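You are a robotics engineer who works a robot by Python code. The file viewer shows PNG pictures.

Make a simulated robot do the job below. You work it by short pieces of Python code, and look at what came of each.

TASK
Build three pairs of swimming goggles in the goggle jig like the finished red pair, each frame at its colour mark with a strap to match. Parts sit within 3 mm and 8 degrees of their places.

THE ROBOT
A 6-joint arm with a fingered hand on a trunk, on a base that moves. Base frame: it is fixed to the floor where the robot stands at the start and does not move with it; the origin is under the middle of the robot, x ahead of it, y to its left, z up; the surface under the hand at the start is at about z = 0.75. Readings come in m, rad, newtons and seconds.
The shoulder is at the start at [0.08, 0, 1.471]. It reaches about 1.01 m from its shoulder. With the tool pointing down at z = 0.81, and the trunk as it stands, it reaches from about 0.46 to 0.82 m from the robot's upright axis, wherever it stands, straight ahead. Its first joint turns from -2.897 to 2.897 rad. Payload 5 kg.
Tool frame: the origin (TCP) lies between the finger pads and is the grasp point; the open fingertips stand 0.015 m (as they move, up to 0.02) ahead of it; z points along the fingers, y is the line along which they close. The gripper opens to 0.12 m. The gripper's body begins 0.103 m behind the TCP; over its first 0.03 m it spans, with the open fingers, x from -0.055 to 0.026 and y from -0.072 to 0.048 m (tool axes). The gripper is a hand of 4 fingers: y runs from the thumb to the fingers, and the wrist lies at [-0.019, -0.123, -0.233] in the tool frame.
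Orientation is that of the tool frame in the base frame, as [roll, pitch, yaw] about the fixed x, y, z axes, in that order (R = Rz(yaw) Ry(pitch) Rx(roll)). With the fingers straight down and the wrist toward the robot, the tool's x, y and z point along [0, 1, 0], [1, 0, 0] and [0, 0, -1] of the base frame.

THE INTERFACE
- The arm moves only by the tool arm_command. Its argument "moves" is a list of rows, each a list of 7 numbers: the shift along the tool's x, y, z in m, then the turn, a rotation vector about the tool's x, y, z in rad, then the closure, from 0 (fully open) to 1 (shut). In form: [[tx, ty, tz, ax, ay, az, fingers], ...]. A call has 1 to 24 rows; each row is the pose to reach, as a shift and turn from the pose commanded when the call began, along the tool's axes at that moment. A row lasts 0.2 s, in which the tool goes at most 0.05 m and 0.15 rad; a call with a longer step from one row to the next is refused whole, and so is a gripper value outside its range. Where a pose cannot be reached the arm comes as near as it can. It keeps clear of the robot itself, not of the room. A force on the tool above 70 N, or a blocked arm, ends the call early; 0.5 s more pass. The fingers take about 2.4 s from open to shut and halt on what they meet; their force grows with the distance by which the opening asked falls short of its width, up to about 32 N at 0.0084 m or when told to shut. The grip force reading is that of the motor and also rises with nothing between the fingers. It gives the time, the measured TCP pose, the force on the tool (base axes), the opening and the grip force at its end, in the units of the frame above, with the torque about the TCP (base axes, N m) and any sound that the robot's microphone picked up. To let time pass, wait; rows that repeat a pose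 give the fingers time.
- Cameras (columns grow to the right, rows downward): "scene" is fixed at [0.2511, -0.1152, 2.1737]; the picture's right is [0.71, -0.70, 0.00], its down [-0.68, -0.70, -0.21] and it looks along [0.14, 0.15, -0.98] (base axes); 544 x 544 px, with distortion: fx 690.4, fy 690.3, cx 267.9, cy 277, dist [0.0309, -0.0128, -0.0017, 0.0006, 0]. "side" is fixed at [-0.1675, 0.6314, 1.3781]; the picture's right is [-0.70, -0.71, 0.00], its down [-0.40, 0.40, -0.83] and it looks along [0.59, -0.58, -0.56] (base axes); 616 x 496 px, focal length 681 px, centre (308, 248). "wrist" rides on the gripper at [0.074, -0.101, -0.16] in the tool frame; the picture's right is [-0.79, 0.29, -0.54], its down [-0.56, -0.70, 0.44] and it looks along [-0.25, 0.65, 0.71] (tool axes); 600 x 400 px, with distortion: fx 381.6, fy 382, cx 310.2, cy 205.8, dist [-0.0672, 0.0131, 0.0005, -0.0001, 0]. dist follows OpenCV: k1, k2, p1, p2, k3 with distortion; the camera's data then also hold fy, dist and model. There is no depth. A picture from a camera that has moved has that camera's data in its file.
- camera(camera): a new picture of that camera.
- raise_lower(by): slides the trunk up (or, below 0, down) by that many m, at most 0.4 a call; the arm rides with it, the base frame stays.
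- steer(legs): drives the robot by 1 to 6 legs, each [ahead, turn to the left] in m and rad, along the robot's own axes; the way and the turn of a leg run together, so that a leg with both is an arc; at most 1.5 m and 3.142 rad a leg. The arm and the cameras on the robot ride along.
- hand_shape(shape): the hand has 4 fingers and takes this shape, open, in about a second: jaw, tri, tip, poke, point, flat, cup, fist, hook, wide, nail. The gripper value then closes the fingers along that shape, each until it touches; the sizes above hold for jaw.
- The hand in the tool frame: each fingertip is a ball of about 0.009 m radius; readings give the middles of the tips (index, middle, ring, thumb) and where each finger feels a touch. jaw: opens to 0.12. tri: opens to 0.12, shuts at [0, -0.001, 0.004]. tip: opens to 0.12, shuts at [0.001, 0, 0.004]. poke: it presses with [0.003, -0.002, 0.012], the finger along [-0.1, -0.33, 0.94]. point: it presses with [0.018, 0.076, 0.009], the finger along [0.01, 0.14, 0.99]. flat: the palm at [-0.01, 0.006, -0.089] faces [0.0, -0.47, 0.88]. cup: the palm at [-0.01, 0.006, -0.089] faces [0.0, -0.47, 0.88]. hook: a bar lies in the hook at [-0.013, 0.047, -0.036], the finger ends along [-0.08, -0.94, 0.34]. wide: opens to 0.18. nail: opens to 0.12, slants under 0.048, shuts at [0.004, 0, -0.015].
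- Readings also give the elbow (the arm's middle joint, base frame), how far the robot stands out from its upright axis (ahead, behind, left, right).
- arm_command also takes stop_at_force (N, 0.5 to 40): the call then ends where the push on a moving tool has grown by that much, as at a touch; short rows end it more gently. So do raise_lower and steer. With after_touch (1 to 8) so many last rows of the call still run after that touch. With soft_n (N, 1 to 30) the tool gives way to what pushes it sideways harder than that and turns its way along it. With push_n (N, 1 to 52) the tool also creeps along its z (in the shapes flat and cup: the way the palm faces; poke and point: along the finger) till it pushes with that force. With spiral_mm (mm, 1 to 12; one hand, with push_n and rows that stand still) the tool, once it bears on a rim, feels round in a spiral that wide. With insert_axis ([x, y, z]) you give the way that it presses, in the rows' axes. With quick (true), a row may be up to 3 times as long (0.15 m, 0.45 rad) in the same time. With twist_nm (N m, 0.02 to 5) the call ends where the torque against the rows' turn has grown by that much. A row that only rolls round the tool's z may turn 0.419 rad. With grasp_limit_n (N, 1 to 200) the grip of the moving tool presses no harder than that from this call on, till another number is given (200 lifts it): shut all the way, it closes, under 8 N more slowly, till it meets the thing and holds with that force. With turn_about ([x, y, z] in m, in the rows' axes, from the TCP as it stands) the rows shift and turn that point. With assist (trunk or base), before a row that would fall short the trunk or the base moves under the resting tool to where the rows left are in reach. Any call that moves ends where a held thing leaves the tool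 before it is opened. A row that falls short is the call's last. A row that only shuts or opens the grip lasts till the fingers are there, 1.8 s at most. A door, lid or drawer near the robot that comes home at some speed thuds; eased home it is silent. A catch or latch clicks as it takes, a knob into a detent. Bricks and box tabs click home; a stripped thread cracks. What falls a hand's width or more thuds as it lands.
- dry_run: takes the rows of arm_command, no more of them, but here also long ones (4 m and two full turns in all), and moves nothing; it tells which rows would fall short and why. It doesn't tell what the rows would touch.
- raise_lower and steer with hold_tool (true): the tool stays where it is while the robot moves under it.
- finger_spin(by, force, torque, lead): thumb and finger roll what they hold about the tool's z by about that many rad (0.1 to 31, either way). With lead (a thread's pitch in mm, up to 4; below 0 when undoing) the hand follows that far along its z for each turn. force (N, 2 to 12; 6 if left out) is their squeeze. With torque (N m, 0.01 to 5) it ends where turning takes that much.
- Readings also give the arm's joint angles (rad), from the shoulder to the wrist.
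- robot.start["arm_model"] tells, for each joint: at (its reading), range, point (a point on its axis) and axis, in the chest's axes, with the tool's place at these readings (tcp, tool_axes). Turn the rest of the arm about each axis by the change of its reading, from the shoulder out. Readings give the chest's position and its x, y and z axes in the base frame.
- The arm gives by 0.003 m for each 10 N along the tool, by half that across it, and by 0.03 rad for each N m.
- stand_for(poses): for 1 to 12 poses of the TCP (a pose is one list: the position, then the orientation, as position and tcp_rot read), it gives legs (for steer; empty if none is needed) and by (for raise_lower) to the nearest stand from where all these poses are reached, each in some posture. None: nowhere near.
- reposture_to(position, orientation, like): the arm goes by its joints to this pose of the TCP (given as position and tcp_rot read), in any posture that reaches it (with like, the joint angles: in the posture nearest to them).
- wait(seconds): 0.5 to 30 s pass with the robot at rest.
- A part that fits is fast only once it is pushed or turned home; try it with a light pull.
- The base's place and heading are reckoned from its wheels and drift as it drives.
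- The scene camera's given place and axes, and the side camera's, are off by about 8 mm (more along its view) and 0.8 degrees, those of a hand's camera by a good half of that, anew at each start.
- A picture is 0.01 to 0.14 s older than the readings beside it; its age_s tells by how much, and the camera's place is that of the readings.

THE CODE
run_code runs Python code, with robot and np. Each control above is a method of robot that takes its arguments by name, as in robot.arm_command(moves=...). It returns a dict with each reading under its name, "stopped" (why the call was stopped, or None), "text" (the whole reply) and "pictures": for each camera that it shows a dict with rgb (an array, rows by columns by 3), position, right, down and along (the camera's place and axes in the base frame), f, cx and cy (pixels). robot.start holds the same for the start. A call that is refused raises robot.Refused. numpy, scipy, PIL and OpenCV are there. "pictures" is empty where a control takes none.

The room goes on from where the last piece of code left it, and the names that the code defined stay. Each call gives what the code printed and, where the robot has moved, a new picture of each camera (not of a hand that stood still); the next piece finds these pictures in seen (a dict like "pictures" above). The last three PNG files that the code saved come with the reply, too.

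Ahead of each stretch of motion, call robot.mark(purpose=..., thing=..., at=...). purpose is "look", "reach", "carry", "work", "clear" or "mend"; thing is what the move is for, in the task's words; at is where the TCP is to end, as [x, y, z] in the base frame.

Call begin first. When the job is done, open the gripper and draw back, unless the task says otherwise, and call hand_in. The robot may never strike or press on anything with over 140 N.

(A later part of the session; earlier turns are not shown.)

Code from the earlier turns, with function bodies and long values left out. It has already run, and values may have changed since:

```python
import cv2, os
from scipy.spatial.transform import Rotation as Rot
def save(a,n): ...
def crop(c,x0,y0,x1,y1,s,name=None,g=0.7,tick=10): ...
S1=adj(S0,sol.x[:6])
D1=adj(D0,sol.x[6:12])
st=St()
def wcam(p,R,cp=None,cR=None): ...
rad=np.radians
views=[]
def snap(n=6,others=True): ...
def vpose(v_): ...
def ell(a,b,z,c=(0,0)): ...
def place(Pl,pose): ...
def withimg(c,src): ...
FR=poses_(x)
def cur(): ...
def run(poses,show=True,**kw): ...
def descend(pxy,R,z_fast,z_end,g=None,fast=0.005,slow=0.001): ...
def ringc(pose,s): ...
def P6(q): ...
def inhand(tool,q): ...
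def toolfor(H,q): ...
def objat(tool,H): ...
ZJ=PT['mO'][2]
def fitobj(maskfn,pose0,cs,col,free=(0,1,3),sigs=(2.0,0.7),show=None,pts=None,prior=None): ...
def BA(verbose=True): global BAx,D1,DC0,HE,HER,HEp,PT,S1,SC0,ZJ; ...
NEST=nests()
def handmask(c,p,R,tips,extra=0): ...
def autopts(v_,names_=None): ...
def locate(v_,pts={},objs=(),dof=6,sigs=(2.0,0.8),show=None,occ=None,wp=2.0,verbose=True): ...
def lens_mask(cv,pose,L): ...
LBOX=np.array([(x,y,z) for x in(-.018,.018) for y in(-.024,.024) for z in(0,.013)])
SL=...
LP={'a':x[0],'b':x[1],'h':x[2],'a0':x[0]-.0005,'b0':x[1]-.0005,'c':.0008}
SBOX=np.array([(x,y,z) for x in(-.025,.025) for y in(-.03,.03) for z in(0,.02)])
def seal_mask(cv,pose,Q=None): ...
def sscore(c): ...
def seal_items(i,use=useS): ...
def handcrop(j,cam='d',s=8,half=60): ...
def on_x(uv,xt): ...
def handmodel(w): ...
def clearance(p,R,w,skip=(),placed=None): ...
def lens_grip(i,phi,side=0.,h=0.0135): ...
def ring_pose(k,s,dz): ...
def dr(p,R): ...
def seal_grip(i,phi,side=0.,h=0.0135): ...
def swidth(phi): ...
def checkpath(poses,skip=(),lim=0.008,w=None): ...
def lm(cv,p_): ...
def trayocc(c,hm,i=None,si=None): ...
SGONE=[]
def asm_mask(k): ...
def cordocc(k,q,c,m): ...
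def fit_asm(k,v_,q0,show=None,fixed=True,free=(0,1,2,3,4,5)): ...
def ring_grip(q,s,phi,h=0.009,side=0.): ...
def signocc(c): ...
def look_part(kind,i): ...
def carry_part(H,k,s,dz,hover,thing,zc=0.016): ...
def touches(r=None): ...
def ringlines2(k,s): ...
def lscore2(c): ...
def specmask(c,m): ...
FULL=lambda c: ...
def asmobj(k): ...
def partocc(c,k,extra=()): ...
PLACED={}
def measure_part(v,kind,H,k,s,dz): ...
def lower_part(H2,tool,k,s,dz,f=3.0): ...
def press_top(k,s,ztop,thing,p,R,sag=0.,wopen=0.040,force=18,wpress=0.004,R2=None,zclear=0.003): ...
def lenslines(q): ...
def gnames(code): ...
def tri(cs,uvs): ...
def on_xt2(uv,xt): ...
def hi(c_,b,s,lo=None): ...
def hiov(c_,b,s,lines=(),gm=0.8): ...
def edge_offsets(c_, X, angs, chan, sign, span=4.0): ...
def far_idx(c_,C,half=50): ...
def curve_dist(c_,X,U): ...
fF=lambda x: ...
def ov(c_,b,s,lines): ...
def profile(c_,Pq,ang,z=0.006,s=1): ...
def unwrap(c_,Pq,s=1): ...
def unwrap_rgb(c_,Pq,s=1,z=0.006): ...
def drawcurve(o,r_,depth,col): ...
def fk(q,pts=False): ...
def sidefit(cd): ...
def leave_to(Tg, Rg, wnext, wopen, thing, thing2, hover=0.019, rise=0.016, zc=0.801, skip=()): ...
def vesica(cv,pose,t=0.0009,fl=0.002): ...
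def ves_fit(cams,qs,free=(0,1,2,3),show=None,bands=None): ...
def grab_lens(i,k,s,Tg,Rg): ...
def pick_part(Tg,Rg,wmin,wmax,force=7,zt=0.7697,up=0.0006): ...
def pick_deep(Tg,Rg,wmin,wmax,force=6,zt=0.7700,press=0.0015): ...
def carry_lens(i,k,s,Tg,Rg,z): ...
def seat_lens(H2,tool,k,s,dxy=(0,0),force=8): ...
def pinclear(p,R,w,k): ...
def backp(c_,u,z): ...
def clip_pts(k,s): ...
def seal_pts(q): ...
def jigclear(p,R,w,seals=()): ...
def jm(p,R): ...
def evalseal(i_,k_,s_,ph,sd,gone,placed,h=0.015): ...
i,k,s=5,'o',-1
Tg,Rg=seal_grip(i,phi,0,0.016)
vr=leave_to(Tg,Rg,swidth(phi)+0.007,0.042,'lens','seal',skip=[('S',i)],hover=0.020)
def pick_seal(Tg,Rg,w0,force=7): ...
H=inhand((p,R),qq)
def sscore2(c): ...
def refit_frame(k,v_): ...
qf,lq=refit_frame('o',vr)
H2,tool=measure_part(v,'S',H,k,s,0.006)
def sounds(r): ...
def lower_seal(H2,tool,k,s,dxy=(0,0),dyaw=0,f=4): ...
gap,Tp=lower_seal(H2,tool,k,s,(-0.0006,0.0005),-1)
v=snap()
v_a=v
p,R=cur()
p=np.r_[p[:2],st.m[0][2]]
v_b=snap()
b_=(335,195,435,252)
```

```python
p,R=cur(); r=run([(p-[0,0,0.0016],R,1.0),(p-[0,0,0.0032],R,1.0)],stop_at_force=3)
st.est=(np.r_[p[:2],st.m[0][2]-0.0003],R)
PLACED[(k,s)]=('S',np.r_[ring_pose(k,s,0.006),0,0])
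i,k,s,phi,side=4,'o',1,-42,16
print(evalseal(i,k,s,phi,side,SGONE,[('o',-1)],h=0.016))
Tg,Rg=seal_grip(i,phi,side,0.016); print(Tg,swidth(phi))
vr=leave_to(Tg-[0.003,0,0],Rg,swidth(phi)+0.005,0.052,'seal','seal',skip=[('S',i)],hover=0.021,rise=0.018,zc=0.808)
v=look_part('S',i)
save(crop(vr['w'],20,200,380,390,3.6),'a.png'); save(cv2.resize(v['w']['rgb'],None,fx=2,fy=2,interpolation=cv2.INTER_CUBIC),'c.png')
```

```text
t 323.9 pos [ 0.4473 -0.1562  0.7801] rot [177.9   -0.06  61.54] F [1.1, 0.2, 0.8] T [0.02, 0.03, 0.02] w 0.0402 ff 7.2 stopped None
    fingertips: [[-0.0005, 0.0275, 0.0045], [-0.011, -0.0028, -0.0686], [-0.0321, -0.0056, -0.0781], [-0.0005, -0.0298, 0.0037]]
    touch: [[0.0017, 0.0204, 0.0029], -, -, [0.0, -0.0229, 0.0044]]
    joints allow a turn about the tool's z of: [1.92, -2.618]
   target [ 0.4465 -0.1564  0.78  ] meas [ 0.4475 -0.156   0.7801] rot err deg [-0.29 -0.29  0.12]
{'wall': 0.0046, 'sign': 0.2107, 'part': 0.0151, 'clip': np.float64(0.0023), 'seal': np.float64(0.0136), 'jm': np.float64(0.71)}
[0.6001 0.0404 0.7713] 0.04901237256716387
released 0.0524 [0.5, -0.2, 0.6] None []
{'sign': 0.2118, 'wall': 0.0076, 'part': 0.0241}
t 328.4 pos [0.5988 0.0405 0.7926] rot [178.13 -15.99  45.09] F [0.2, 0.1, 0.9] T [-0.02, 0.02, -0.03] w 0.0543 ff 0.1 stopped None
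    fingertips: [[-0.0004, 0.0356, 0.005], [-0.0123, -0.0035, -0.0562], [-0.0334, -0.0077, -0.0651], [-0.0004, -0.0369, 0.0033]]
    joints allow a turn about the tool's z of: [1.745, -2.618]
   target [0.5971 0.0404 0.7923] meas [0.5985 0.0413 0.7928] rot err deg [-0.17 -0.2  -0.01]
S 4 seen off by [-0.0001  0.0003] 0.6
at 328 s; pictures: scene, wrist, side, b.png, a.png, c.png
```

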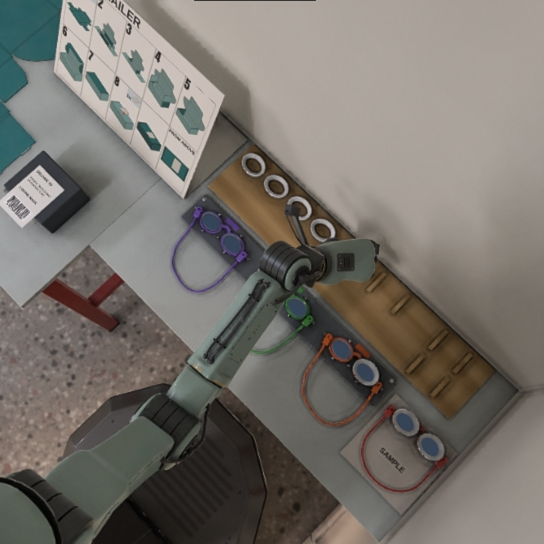

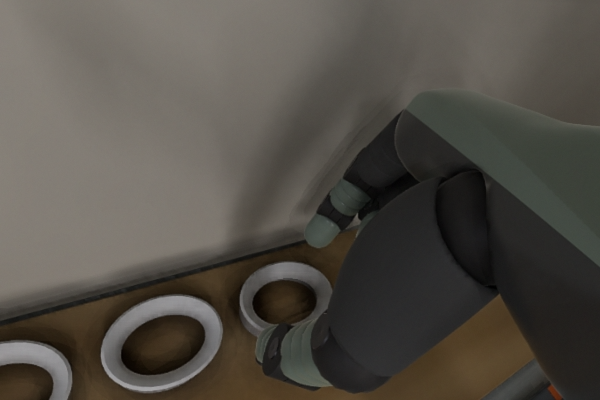

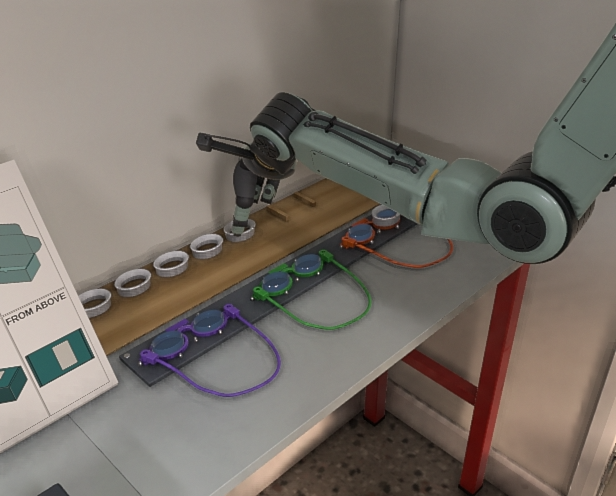

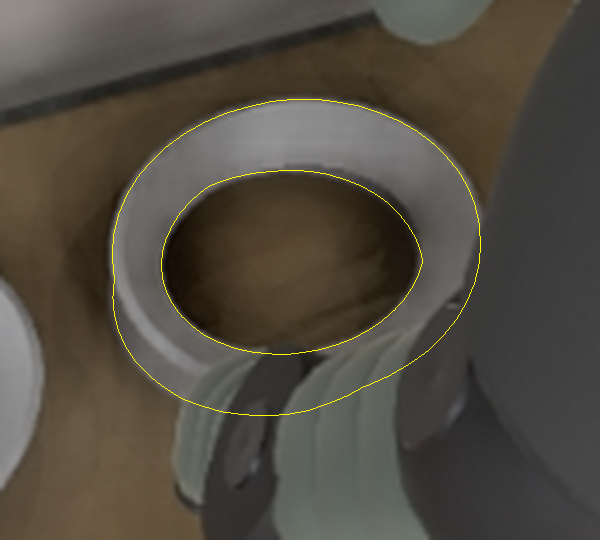

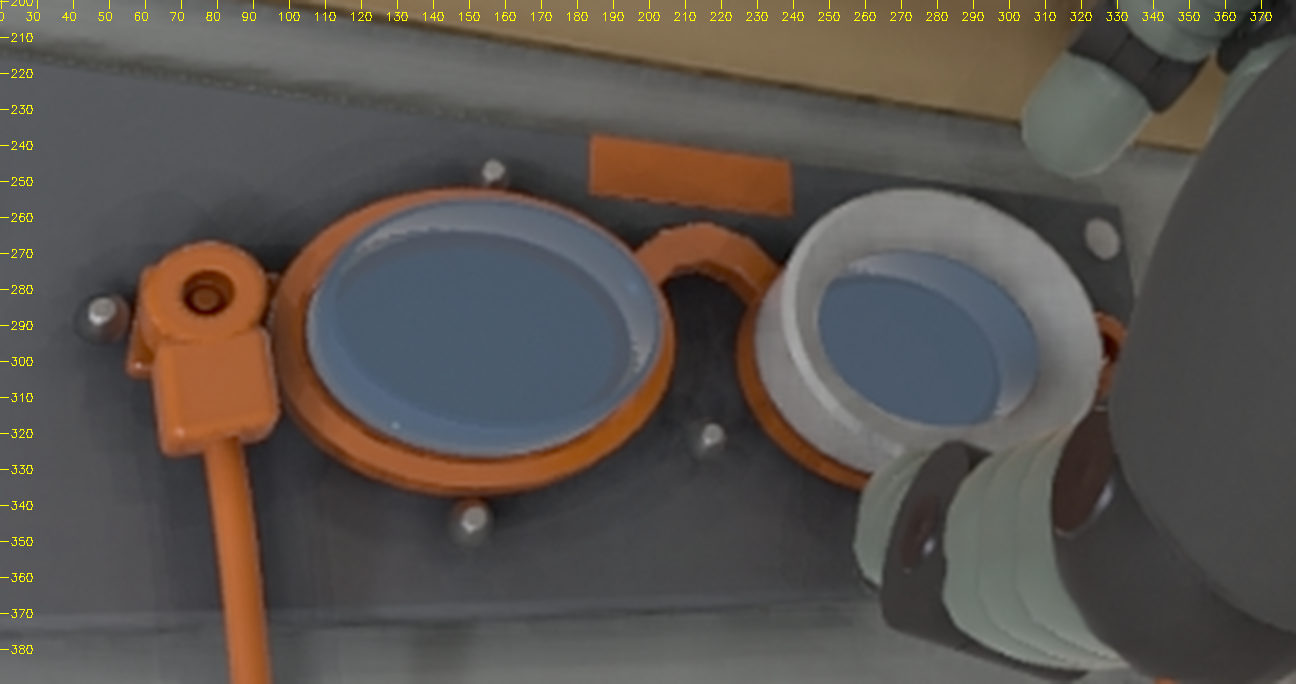

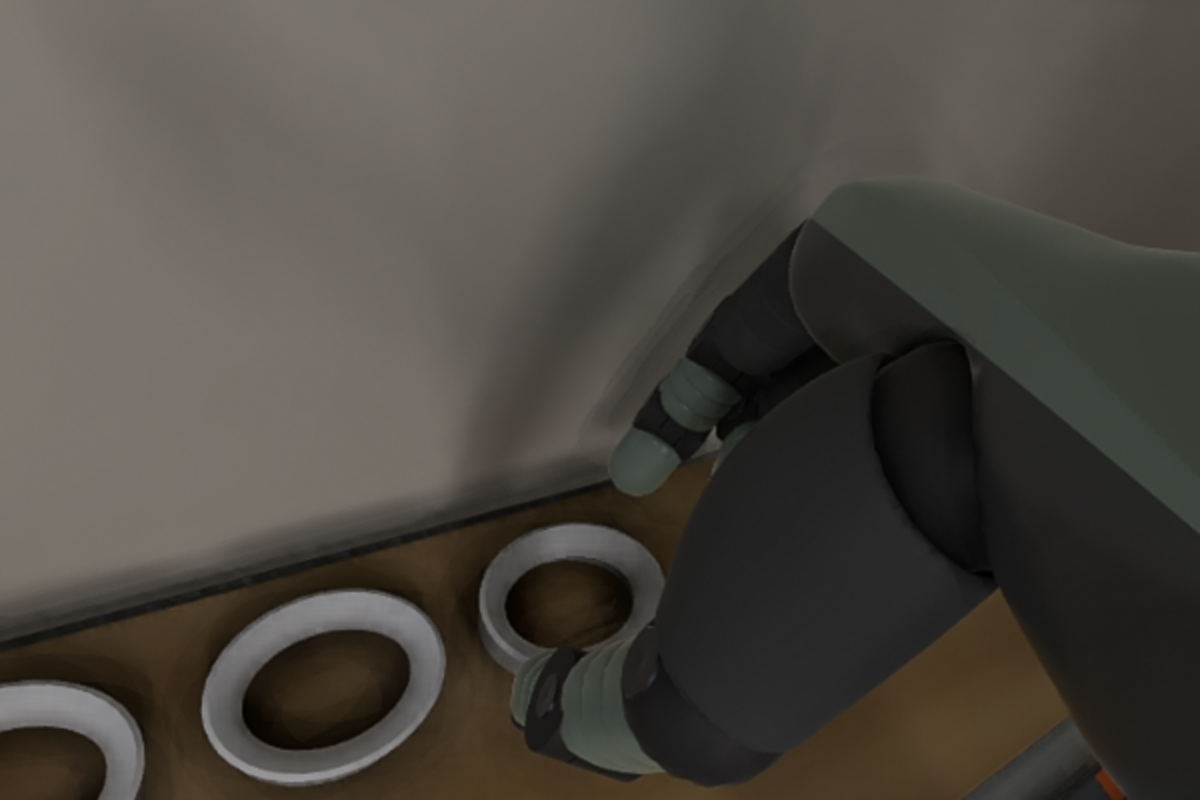

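```python
print([backp(v['c'],u,0.75).round(4) for u in ((10,315),(150,279),(290,243))])
qf,lq=refit_frame('o',vr)
FR['o']=np.array([qf[0],qf[1],ZJ,qf[3]])
for s_ in lq: PLACED[('o',s_)]=('L',lq[s_])
PLACED[('o',-1)]=('S',np.r_[ring_pose('o',-1,0.006),0,0])
Tg[2]+=0.0007
def grab_seal(i,Tg,Rg,phi):
    r=pick_seal(Tg,Rg,swidth(phi))
    v=snap(); p,R=vpose(v); c=withimg(wcam(p,R,HEp,HER),v['w']); hm=handmask(None,None,None,v['tips'])
    qq=fitobj(lambda cv,p_:seal_mask(cv,p_),np.r_[SL[i][:2],0.7525,SL[i][3]],[(c,np.maximum(signocc(c),trayocc(c,hm,None,i)))],sscore,pts=SBOX,show='a.png',prior=[.003,.003,.003,.1,1,1])
    print('seal now',((qq[:2]-np.array(SL[i][:2]))*1000).round(1),np.degrees(qq[3]-SL[i][3]).round(1))
    H=inhand((p,R),qq); print(H[0]); st.est=(np.r_[Tg[:2],0.5*(p[2]+Tg[2])],Rg); return H,v
H,v=grab_seal(i,Tg,Rg,phi)
```

```text
[array([0.6423, 0.1754, 0.75  ]), array([0.6419, 0.1078, 0.75  ]), array([0.641 , 0.0156, 0.75  ])]
o 5 frame [ 0.5 -0.4] -0.11 was [ 1.3 -1. ] -0.05
   lens 1 [-0.7  0.9] 1.2
down at [0.6003 0.0399 0.7717] None [-0.4, -0.1, -0.1] 
t 331.8 pos [0.6005 0.0409 0.7723] rot [178.08 -16.16  45.26] F [1.0, 0.3, 1.0] T [0.0, 0.0, 0.02] w 0.0394 ff 7.1 stopped None
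    mean force: [-0.09, -0.14, -0.09]
    fingertips: [[0.0003, 0.0283, 0.0045], [-0.0124, -0.004, -0.0656], [-0.0335, -0.0075, -0.0741], [0.0001, -0.0316, 0.003]]
    touch: [[-0.0009, 0.0217, 0.0053], -, -, [0.0023, -0.0229, 0.0037]]
    joints allow a turn about the tool's z of: [1.571, -2.443]
   target [0.6001 0.0404 0.772 ] meas [0.6002 0.04   0.7719] rot err deg [-0.1  -0.27  0.11]
tip gap 0.0419 of 0.0490
seal now [ 0.4 -0.4] -1.1
[-0.0036 -0.001   0.019 ]
at 332 s; pictures: scene, wrist, side, a.png
```

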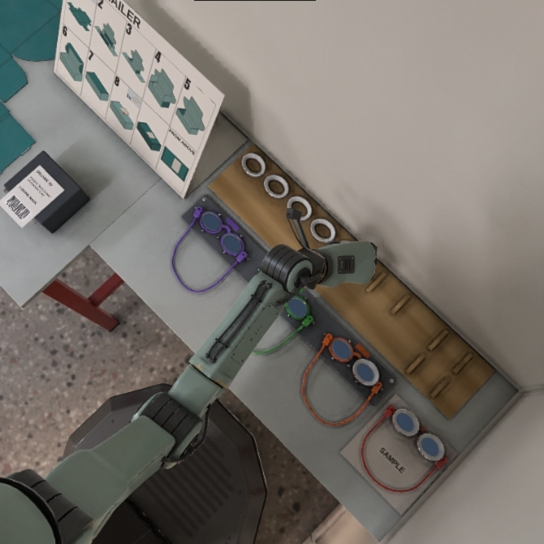

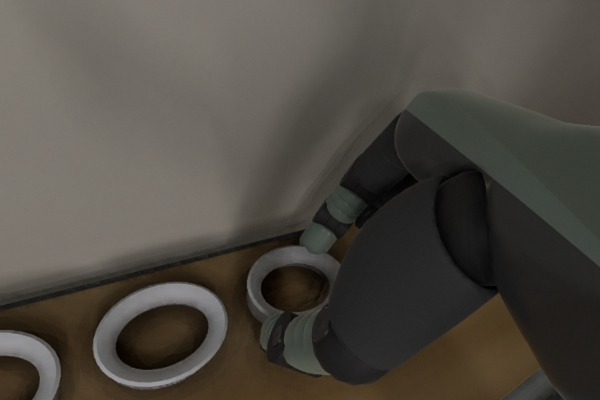

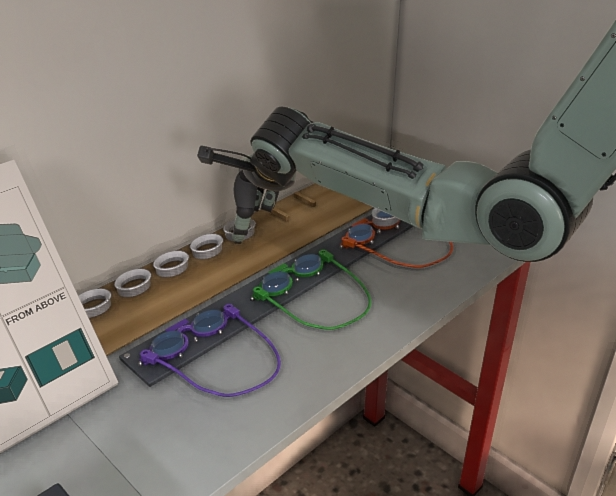

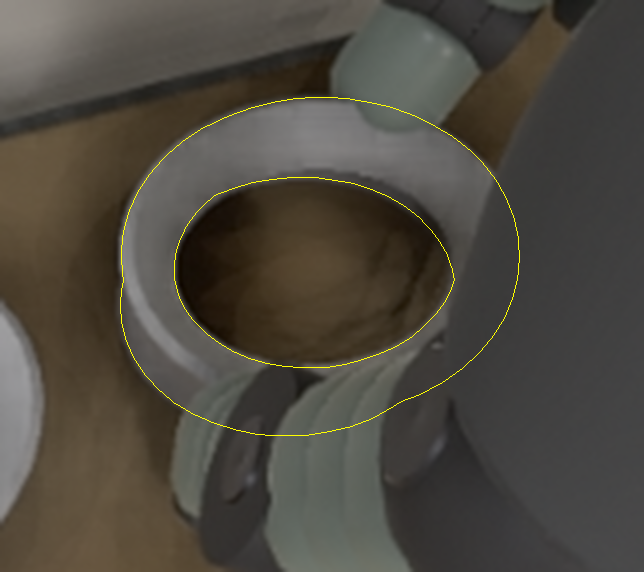

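```python
def carry_seal(i,H,k,s):
    SGONE.append(i)
    v,Tp,Rp=carry_part(H,k,s,0.006,0.0125,'seal',zc=0.02)
    if st.r['stopped']: raise RuntimeError(st.r['stopped'])
    H2,tool=measure_part(v,'S',H,k,s,0.006); return H2,tool,v
H2,tool,v=carry_seal(i,H,k,s)
```

```text
{'sign': 0.2135, 'wall': 0.0099, 'part': 1}
t 334.5 pos [ 0.4466 -0.0915  0.794 ] rot [178.02 -16.04  48.82] F [0.7, 1.1, 0.0] T [0.0, -0.01, 0.02] w 0.0393 ff 6.6 stopped None
    fingertips: [[0.0003, 0.0283, 0.0045], [-0.0128, -0.0026, -0.0695], [-0.0327, -0.0051, -0.077], [0.0001, -0.0316, 0.003]]
    touch: [[-0.002, 0.0218, 0.0049], -, -, [0.0024, -0.0232, 0.0038]]
    joints allow a turn about the tool's z of: [1.571, -2.793]
   target [ 0.4462 -0.0912  0.794 ] meas [ 0.4461 -0.0917  0.7937] rot err deg [-0.06 -0.25 -0.27]
locate d [-0.0001  0.0001 -0.0004 -0.0004  0.0001 -0.    ] tool [ 0.4458 -0.0916  0.7933] pt res [[0.3, 0.0], [0.4, 0.2], [-0.4, 0.0]]
['gTR', 'gR', 'oL']
moved in hand [ 0.0006 -0.0001] 1.8 | off target [ 0.0002 -0.0005  0.0117] 1.6
at 335 s; pictures: scene, wrist, side, c.png, b.png
```

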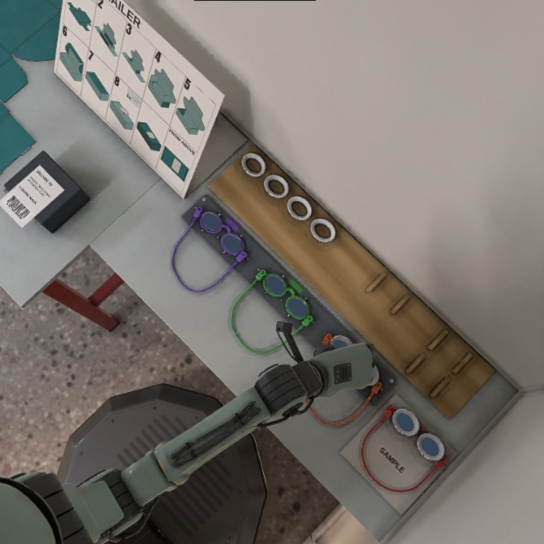

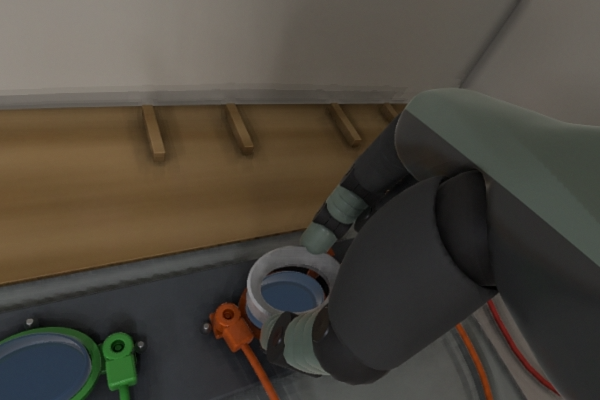

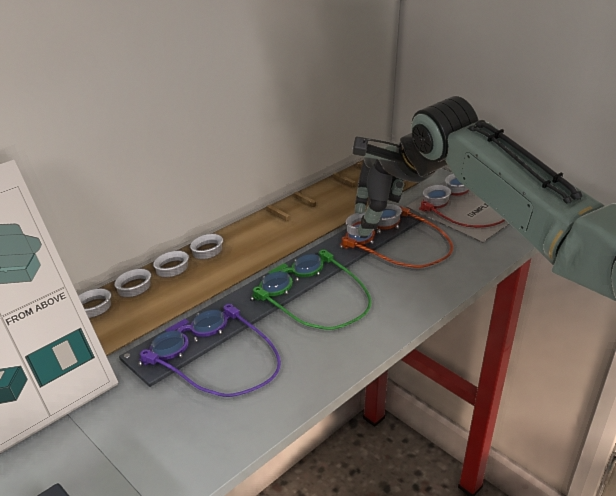

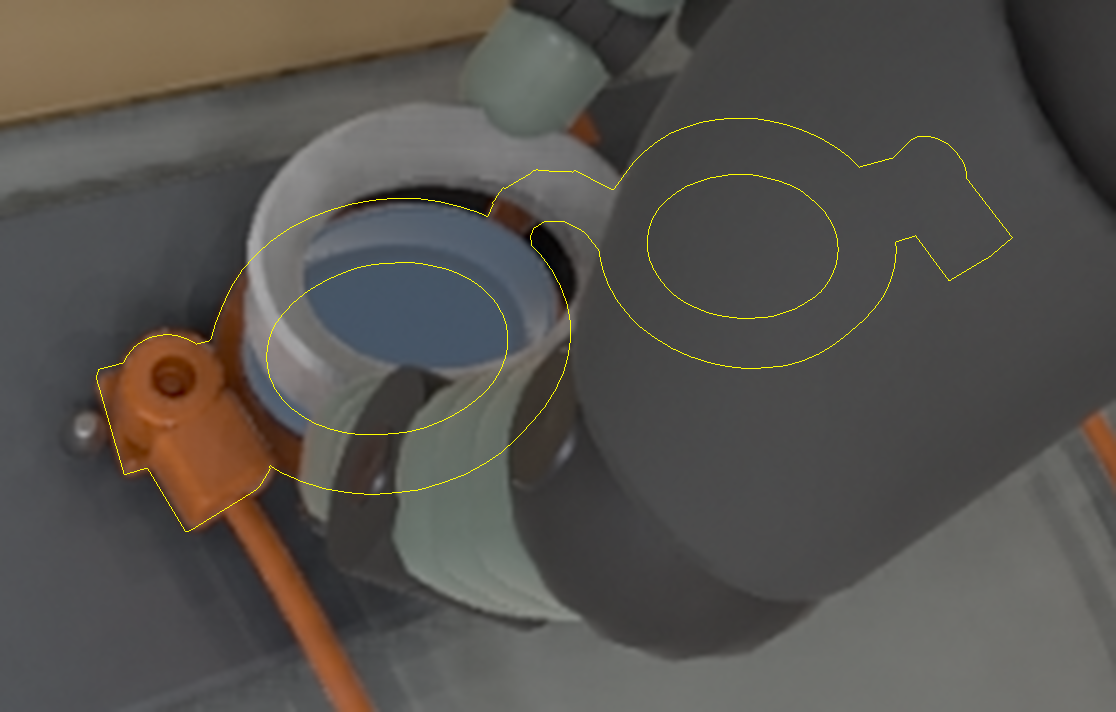

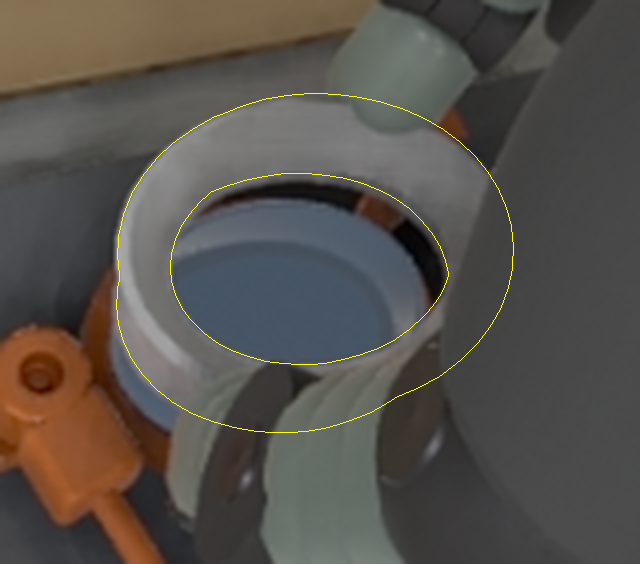

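```python
gap,Tp=lower_seal(H,tool,k,s,(-0.0003,0.0004),0.3,f=5)
v=snap(); save(hiov(v['w'],(190,210,360,370),7),'a.png'); save(hiov(withimg(D1,v['d']),(335,180,475,255),9),'b.png')
```

```text
resistance -0.0007 above seat False [0.4, 0.0, 4.2] [0.01, 0.04, 0.01] 0.0393 z 0.7808220748233802 ['heard: snap'] [[-0.0014  0.0227  0.0049]
 [ 0.0025 -0.0234  0.0042]]
at 337 s; pictures: scene, wrist, side, a.png, b.png
```

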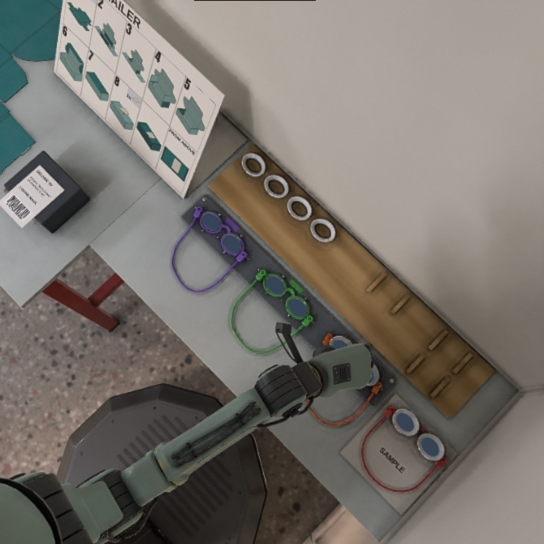

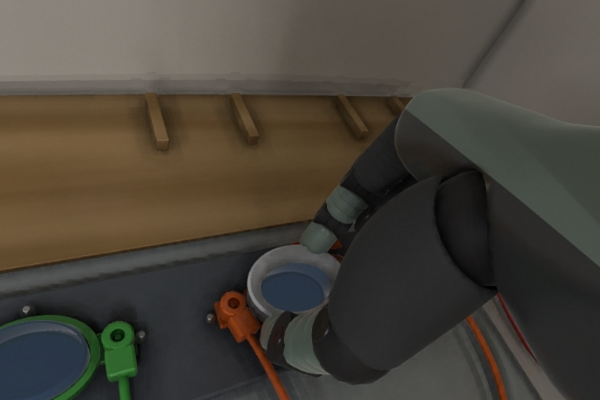

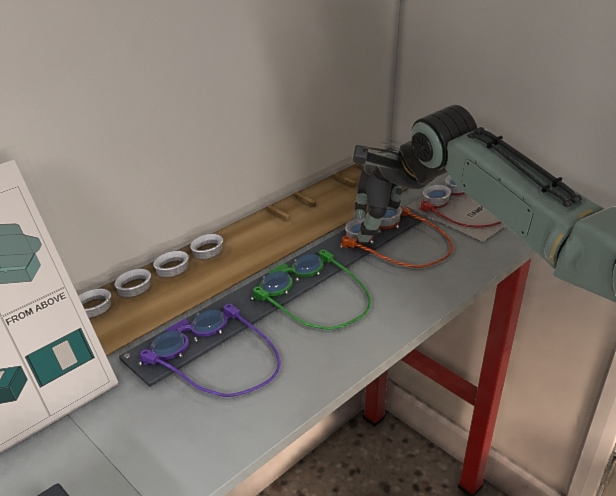

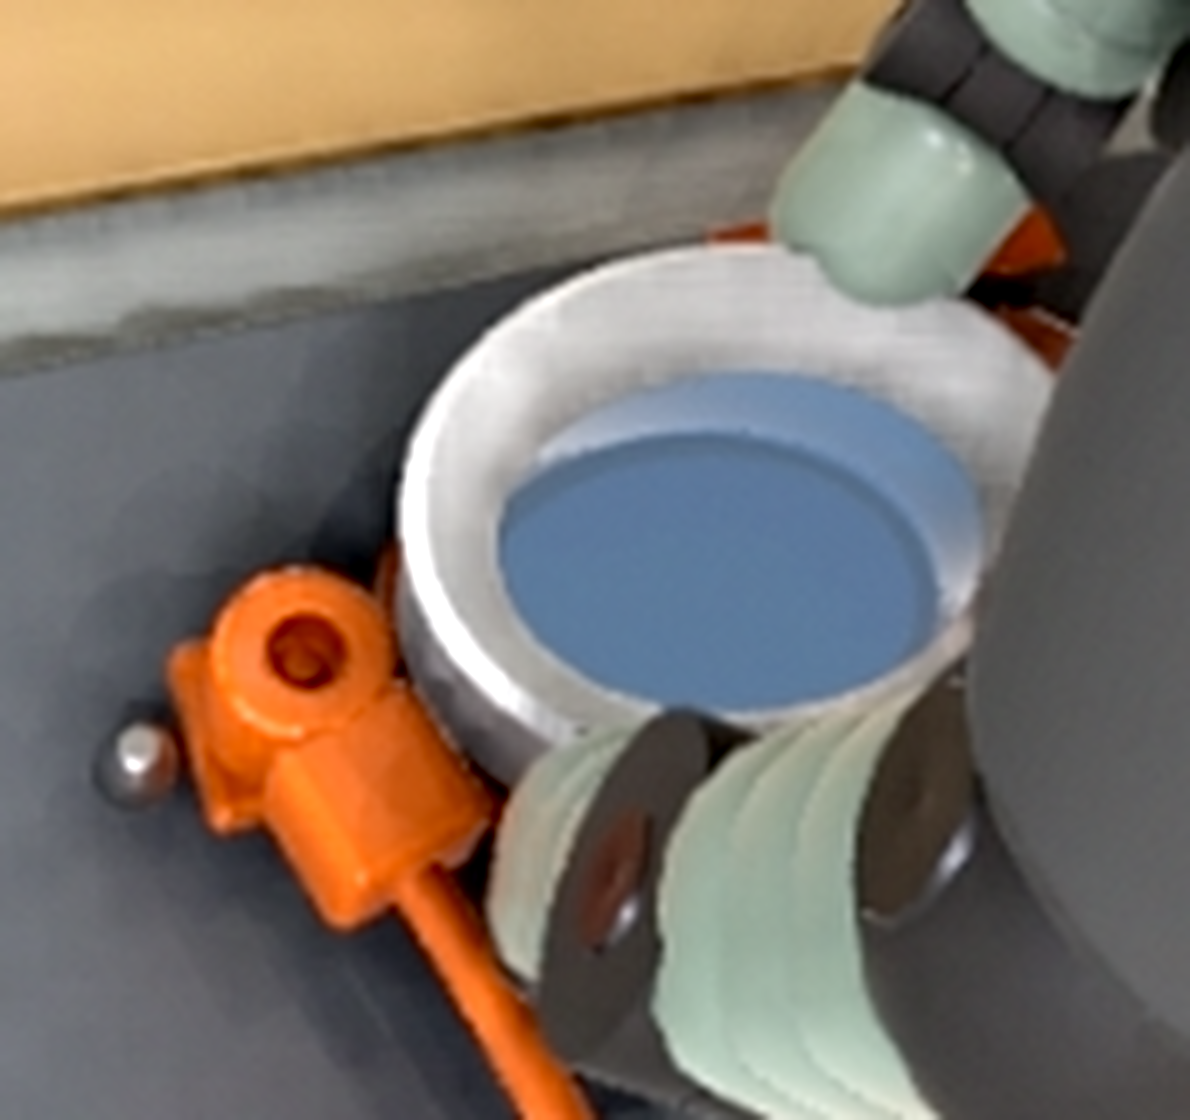

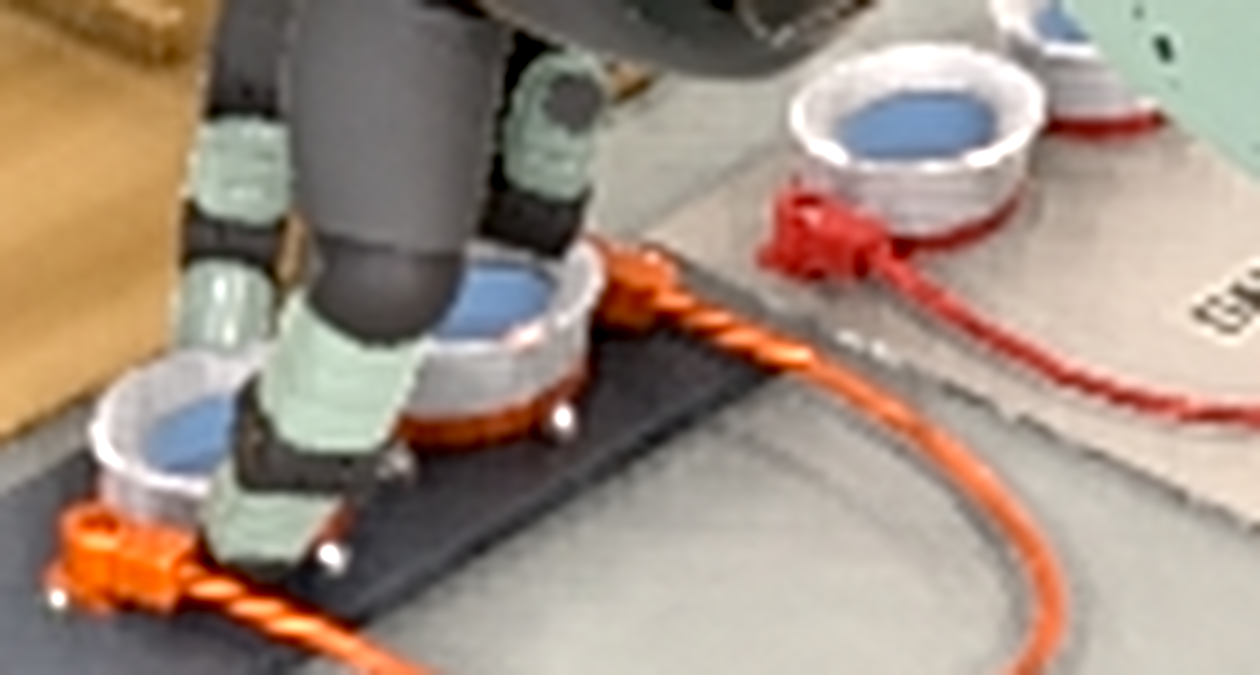

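```python
PLACED[(k,s)]=('S',np.r_[ring_pose(k,s,0.006),0,0])
for ph,sd in ((-48,16),(-48,20),(-50,18),(-52,16)): print(ph,sd,evalseal(3,'g',-1,ph,sd,SGONE,[('o',-1),('o',1)],h=0.0167))
i,k,s,phi,side=3,'g',-1,-50,18
Tg,Rg=seal_grip(i,phi,side,0.0167); print(Tg,swidth(phi))
vr=leave_to(Tg-[0.003,0,0],Rg,swidth(phi)+0.004,0.054,'seal','seal',skip=[('S',i)],hover=0.021,rise=0.018,zc=0.808)
v=look_part('S',i)
save(crop(vr['w'],150,200,400,390,5),'a.png'); save(crop(withimg(S1,v['s']),290,310,470,510,5),'c.png')
```

```text
-48 16 {'wall': 0.0036, 'sign': 0.1438, 'part': 0.0158, 'clip': np.float64(0.0107), 'seal': np.float64(0.0371), 'jm': np.float64(0.72)}
-48 20 {'wall': 0.0046, 'sign': 0.1541, 'part': 0.0158, 'clip': np.float64(0.0107), 'seal': np.float64(0.0351), 'jm': np.float64(0.71)}
-50 18 {'wall': 0.0053, 'sign': 0.1464, 'part': 0.0146, 'clip': np.float64(0.0097), 'seal': np.float64(0.0369), 'jm': np.float64(0.72)}
-52 16 {'wall': 0.006, 'sign': 0.1393, 'part': 0.0133, 'clip': np.float64(0.0087), 'seal': np.float64(0.0387), 'jm': np.float64(0.74)}
[0.5997 0.1092 0.7719] 0.05059107959065823
released 0.057 [0.3, -1.2, -0.6] None []
{'sign': 0.1483, 'wall': 0.0086, 'part': 0.0242}
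t 341.6 pos [0.5976 0.1096 0.7935] rot [178.53 -17.99  44.86] F [-0.3, -0.3, 0.3] T [-0.02, -0.01, -0.02] w 0.0564 ff 0.0 stopped None
    fingertips: [[-0.0002, 0.0358, 0.0048], [-0.0116, -0.0044, -0.0549], [-0.0327, -0.0093, -0.0656], [0.0006, -0.0374, 0.0029]]
    joints allow a turn about the tool's z of: [1.745, -2.967]
   target [0.5967 0.1092 0.7929] meas [0.597  0.1092 0.7937] rot err deg [0.15 0.09 0.3 ]
S 3 seen off by [0.0004 0.0001] -0.6
at 342 s; pictures: scene, wrist, side, b.png, a.png, c.png
```

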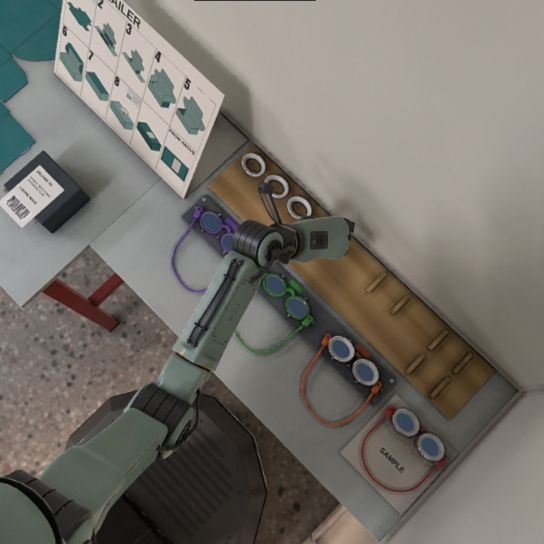

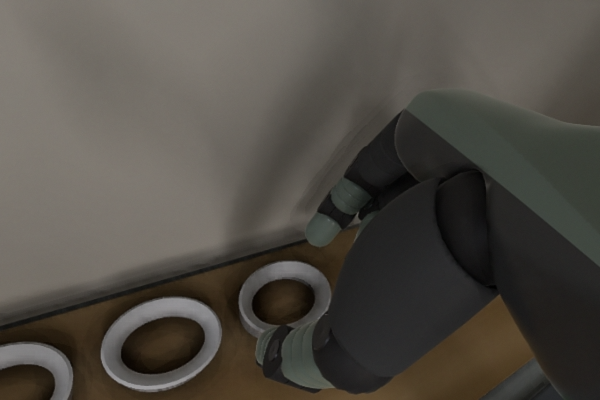

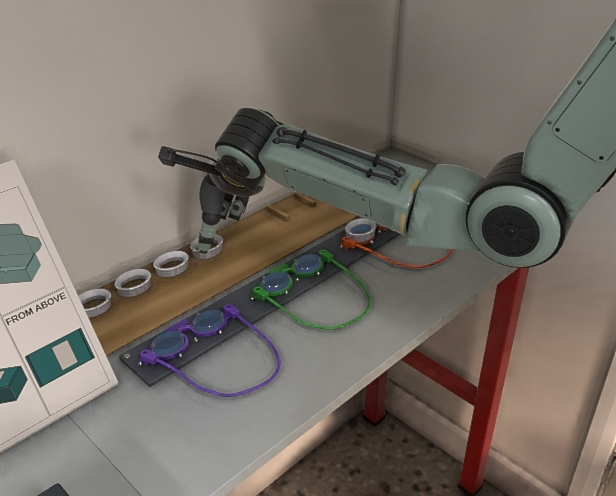

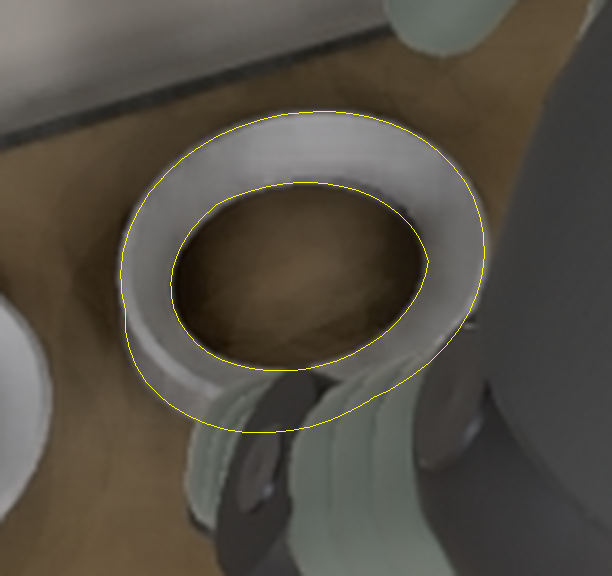

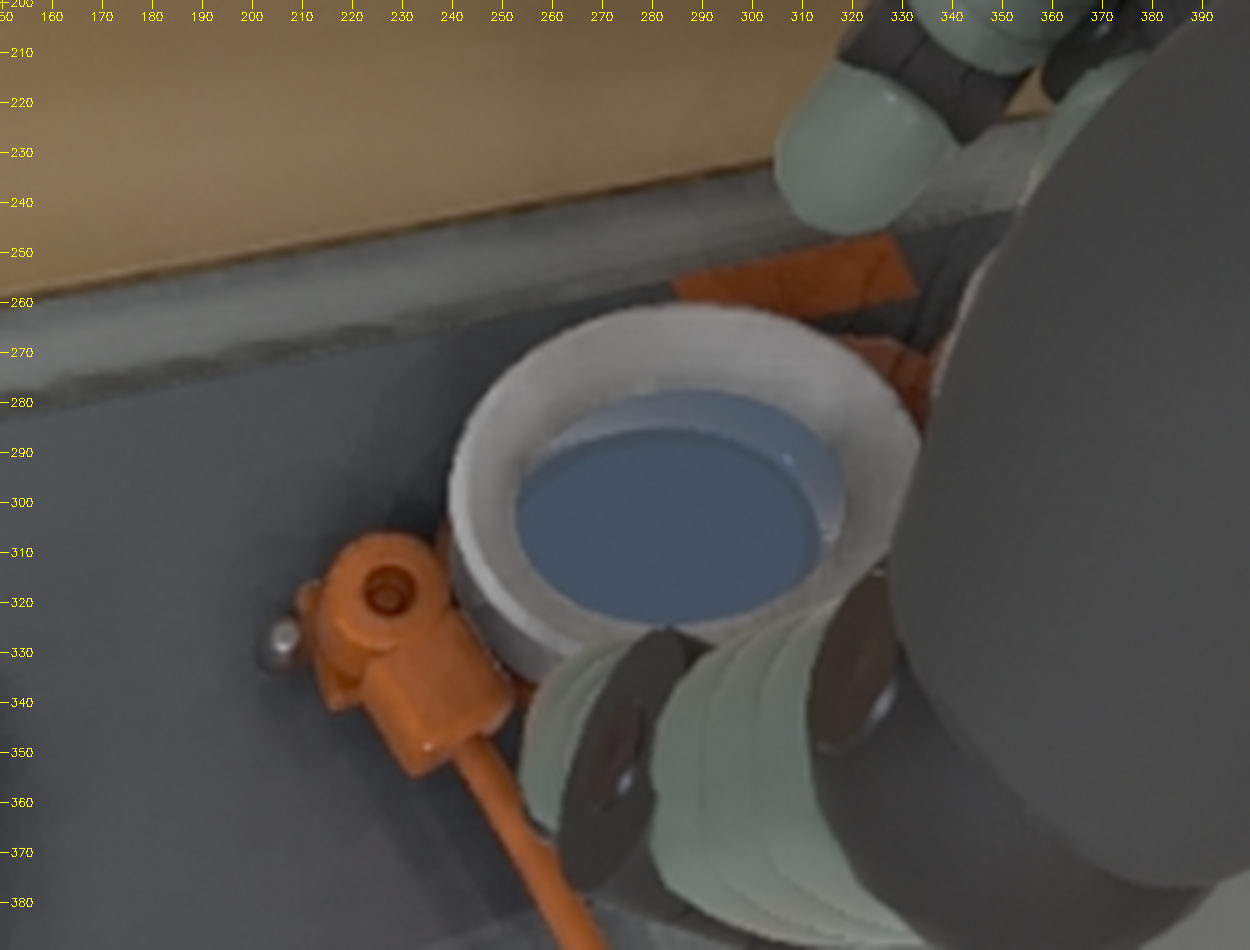

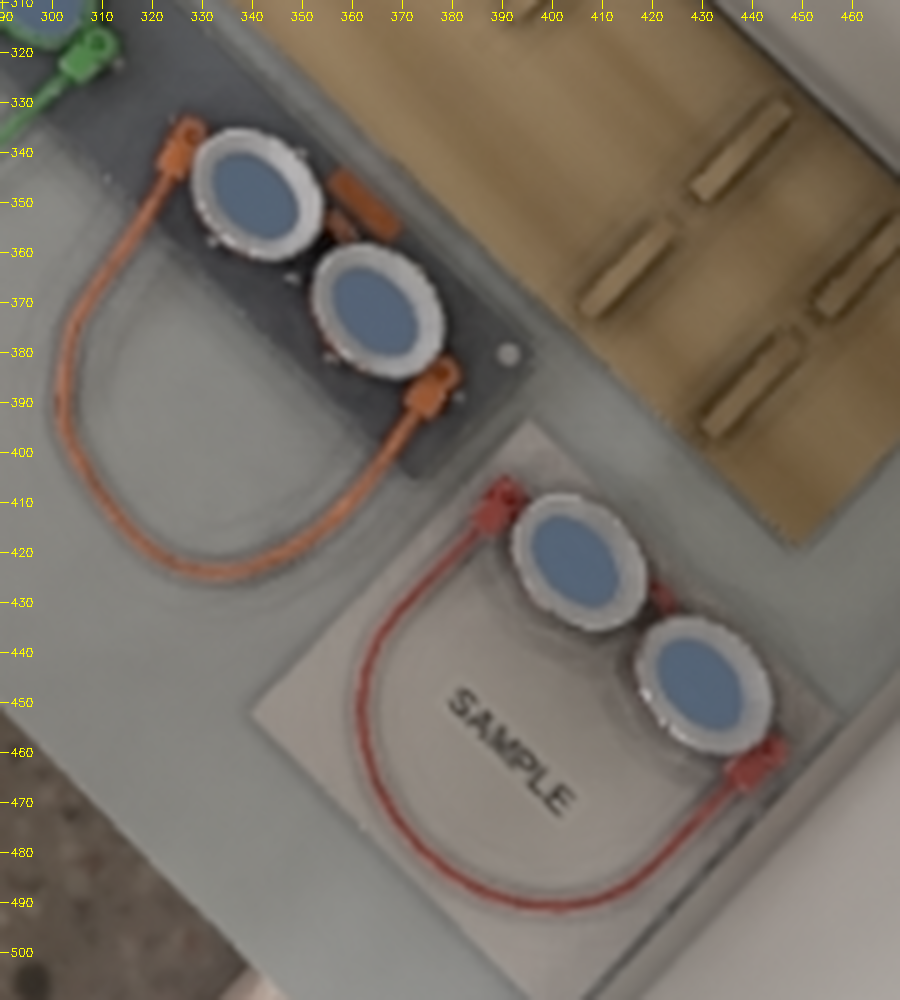

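```python
vg=[x for x in views if 289<x['r']['t']<291][-1]; print(vg['r']['t'])
qf,lq=refit_frame('g',vg)
FR['g']=np.array([qf[0],qf[1],ZJ,qf[3]])
for s_ in lq: PLACED[('g',s_)]=('L',lq[s_])
H,v=grab_seal(i,Tg,Rg,phi); v_h=v
H2,tool,v=carry_seal(i,H,k,s)
def inhand_shift(va,vb):
    # how far the held seal moved in the picture (px): its bright left rim only
    a=va['w']['rgbf'].mean(-1)[250:312,250:300]; b=vb['w']['rgbf'].mean(-1)[250:312,250:300]
    return np.concatenate([hiov(va['w'],(230,225,350,335),5),hiov(vb['w'],(230,225,350,335),5)],1)
save(inhand_shift(v_h,v),'a.png')
print('by the tray measure, off target',((objat(tool,H)[:3]-ring_pose(k,s,0.006)[:3])*1000).round(1),np.degrees(objat(tool,H)[3]-FR[k][3]).round(1))
```

```text
290.6
g 6 frame [ 0.2 -1.3] -0.1 was [ 0.1 -1.1] -0.39
   lens 1 [-0.7  0.3] -2.3
   lens -1 [-1.1  0.5] 0.5
down at [0.6006 0.1092 0.771 ] None [0.7, 0.0, -0.4] 
t 345.3 pos [0.6014 0.1097 0.7713] rot [178.59 -18.05  44.29] F [0.3, 0.8, 0.5] T [-0.01, 0.02, -0.01] w 0.042 ff 7.4 stopped None
    mean force: [0.12, -0.06, 0.15]
    fingertips: [[0.0012, 0.0298, 0.0056], [-0.0121, -0.004, -0.0679], [-0.0327, -0.0068, -0.0768], [0.0004, -0.0309, 0.0041]]
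    touch: [[-0.0011, 0.0232, 0.0041], -, -, [0.0014, -0.0233, 0.0033]]
    joints allow a turn about the tool's z of: [1.571, -2.618]
   target [0.5997 0.1092 0.7719] meas [0.6008 0.1092 0.7714] rot err deg [ 0.18  0.1  -0.21]
tip gap 0.0427 of 0.0506
seal now [ 1.2 -0.7] -4.4
[-0.0043 -0.0002  0.0188]
{'sign': 0.1489, 'wall': 0.0118, 'part': 1}
t 347.6 pos [0.4452 0.0338 0.7922] rot [178.65 -18.11  44.29] F [0.3, -0.4, -0.5] T [0.02, 0.01, -0.03] w 0.0416 ff 7.1 stopped None
    fingertips: [[0.0012, 0.0298, 0.0056], [-0.011, -0.0027, -0.07], [-0.0332, -0.0054, -0.0776], [0.0004, -0.0309, 0.0041]]
    touch: [[-0.0005, 0.0229, 0.0037], -, -, [0.0024, -0.024, 0.004]]
    joints allow a turn about the tool's z of: [1.396, -3.142]
   target [0.4453 0.0326 0.7939] meas [0.4452 0.0326 0.7931] rot err deg [ 0.08 -0.01  0.17]
locate d [ 0.0007  0.0002 -0.0001 -0.     -0.0002 -0.0003] tool [0.4458 0.0324 0.7936] pt res [[-0.2, -0.3], [-0.2, 0.7], [0.0, 0.7]]
['gL', 'gTL', 'gN']
moved in hand [0.0007 0.0002] 0.2 | off target [ 0.0013 -0.      0.0122] 0.3
by the tray measure, off target [ 0.6 -0.2 12.2] 0.1
at 348 s; pictures: scene, wrist, side, c.png, b.png, a.png
```

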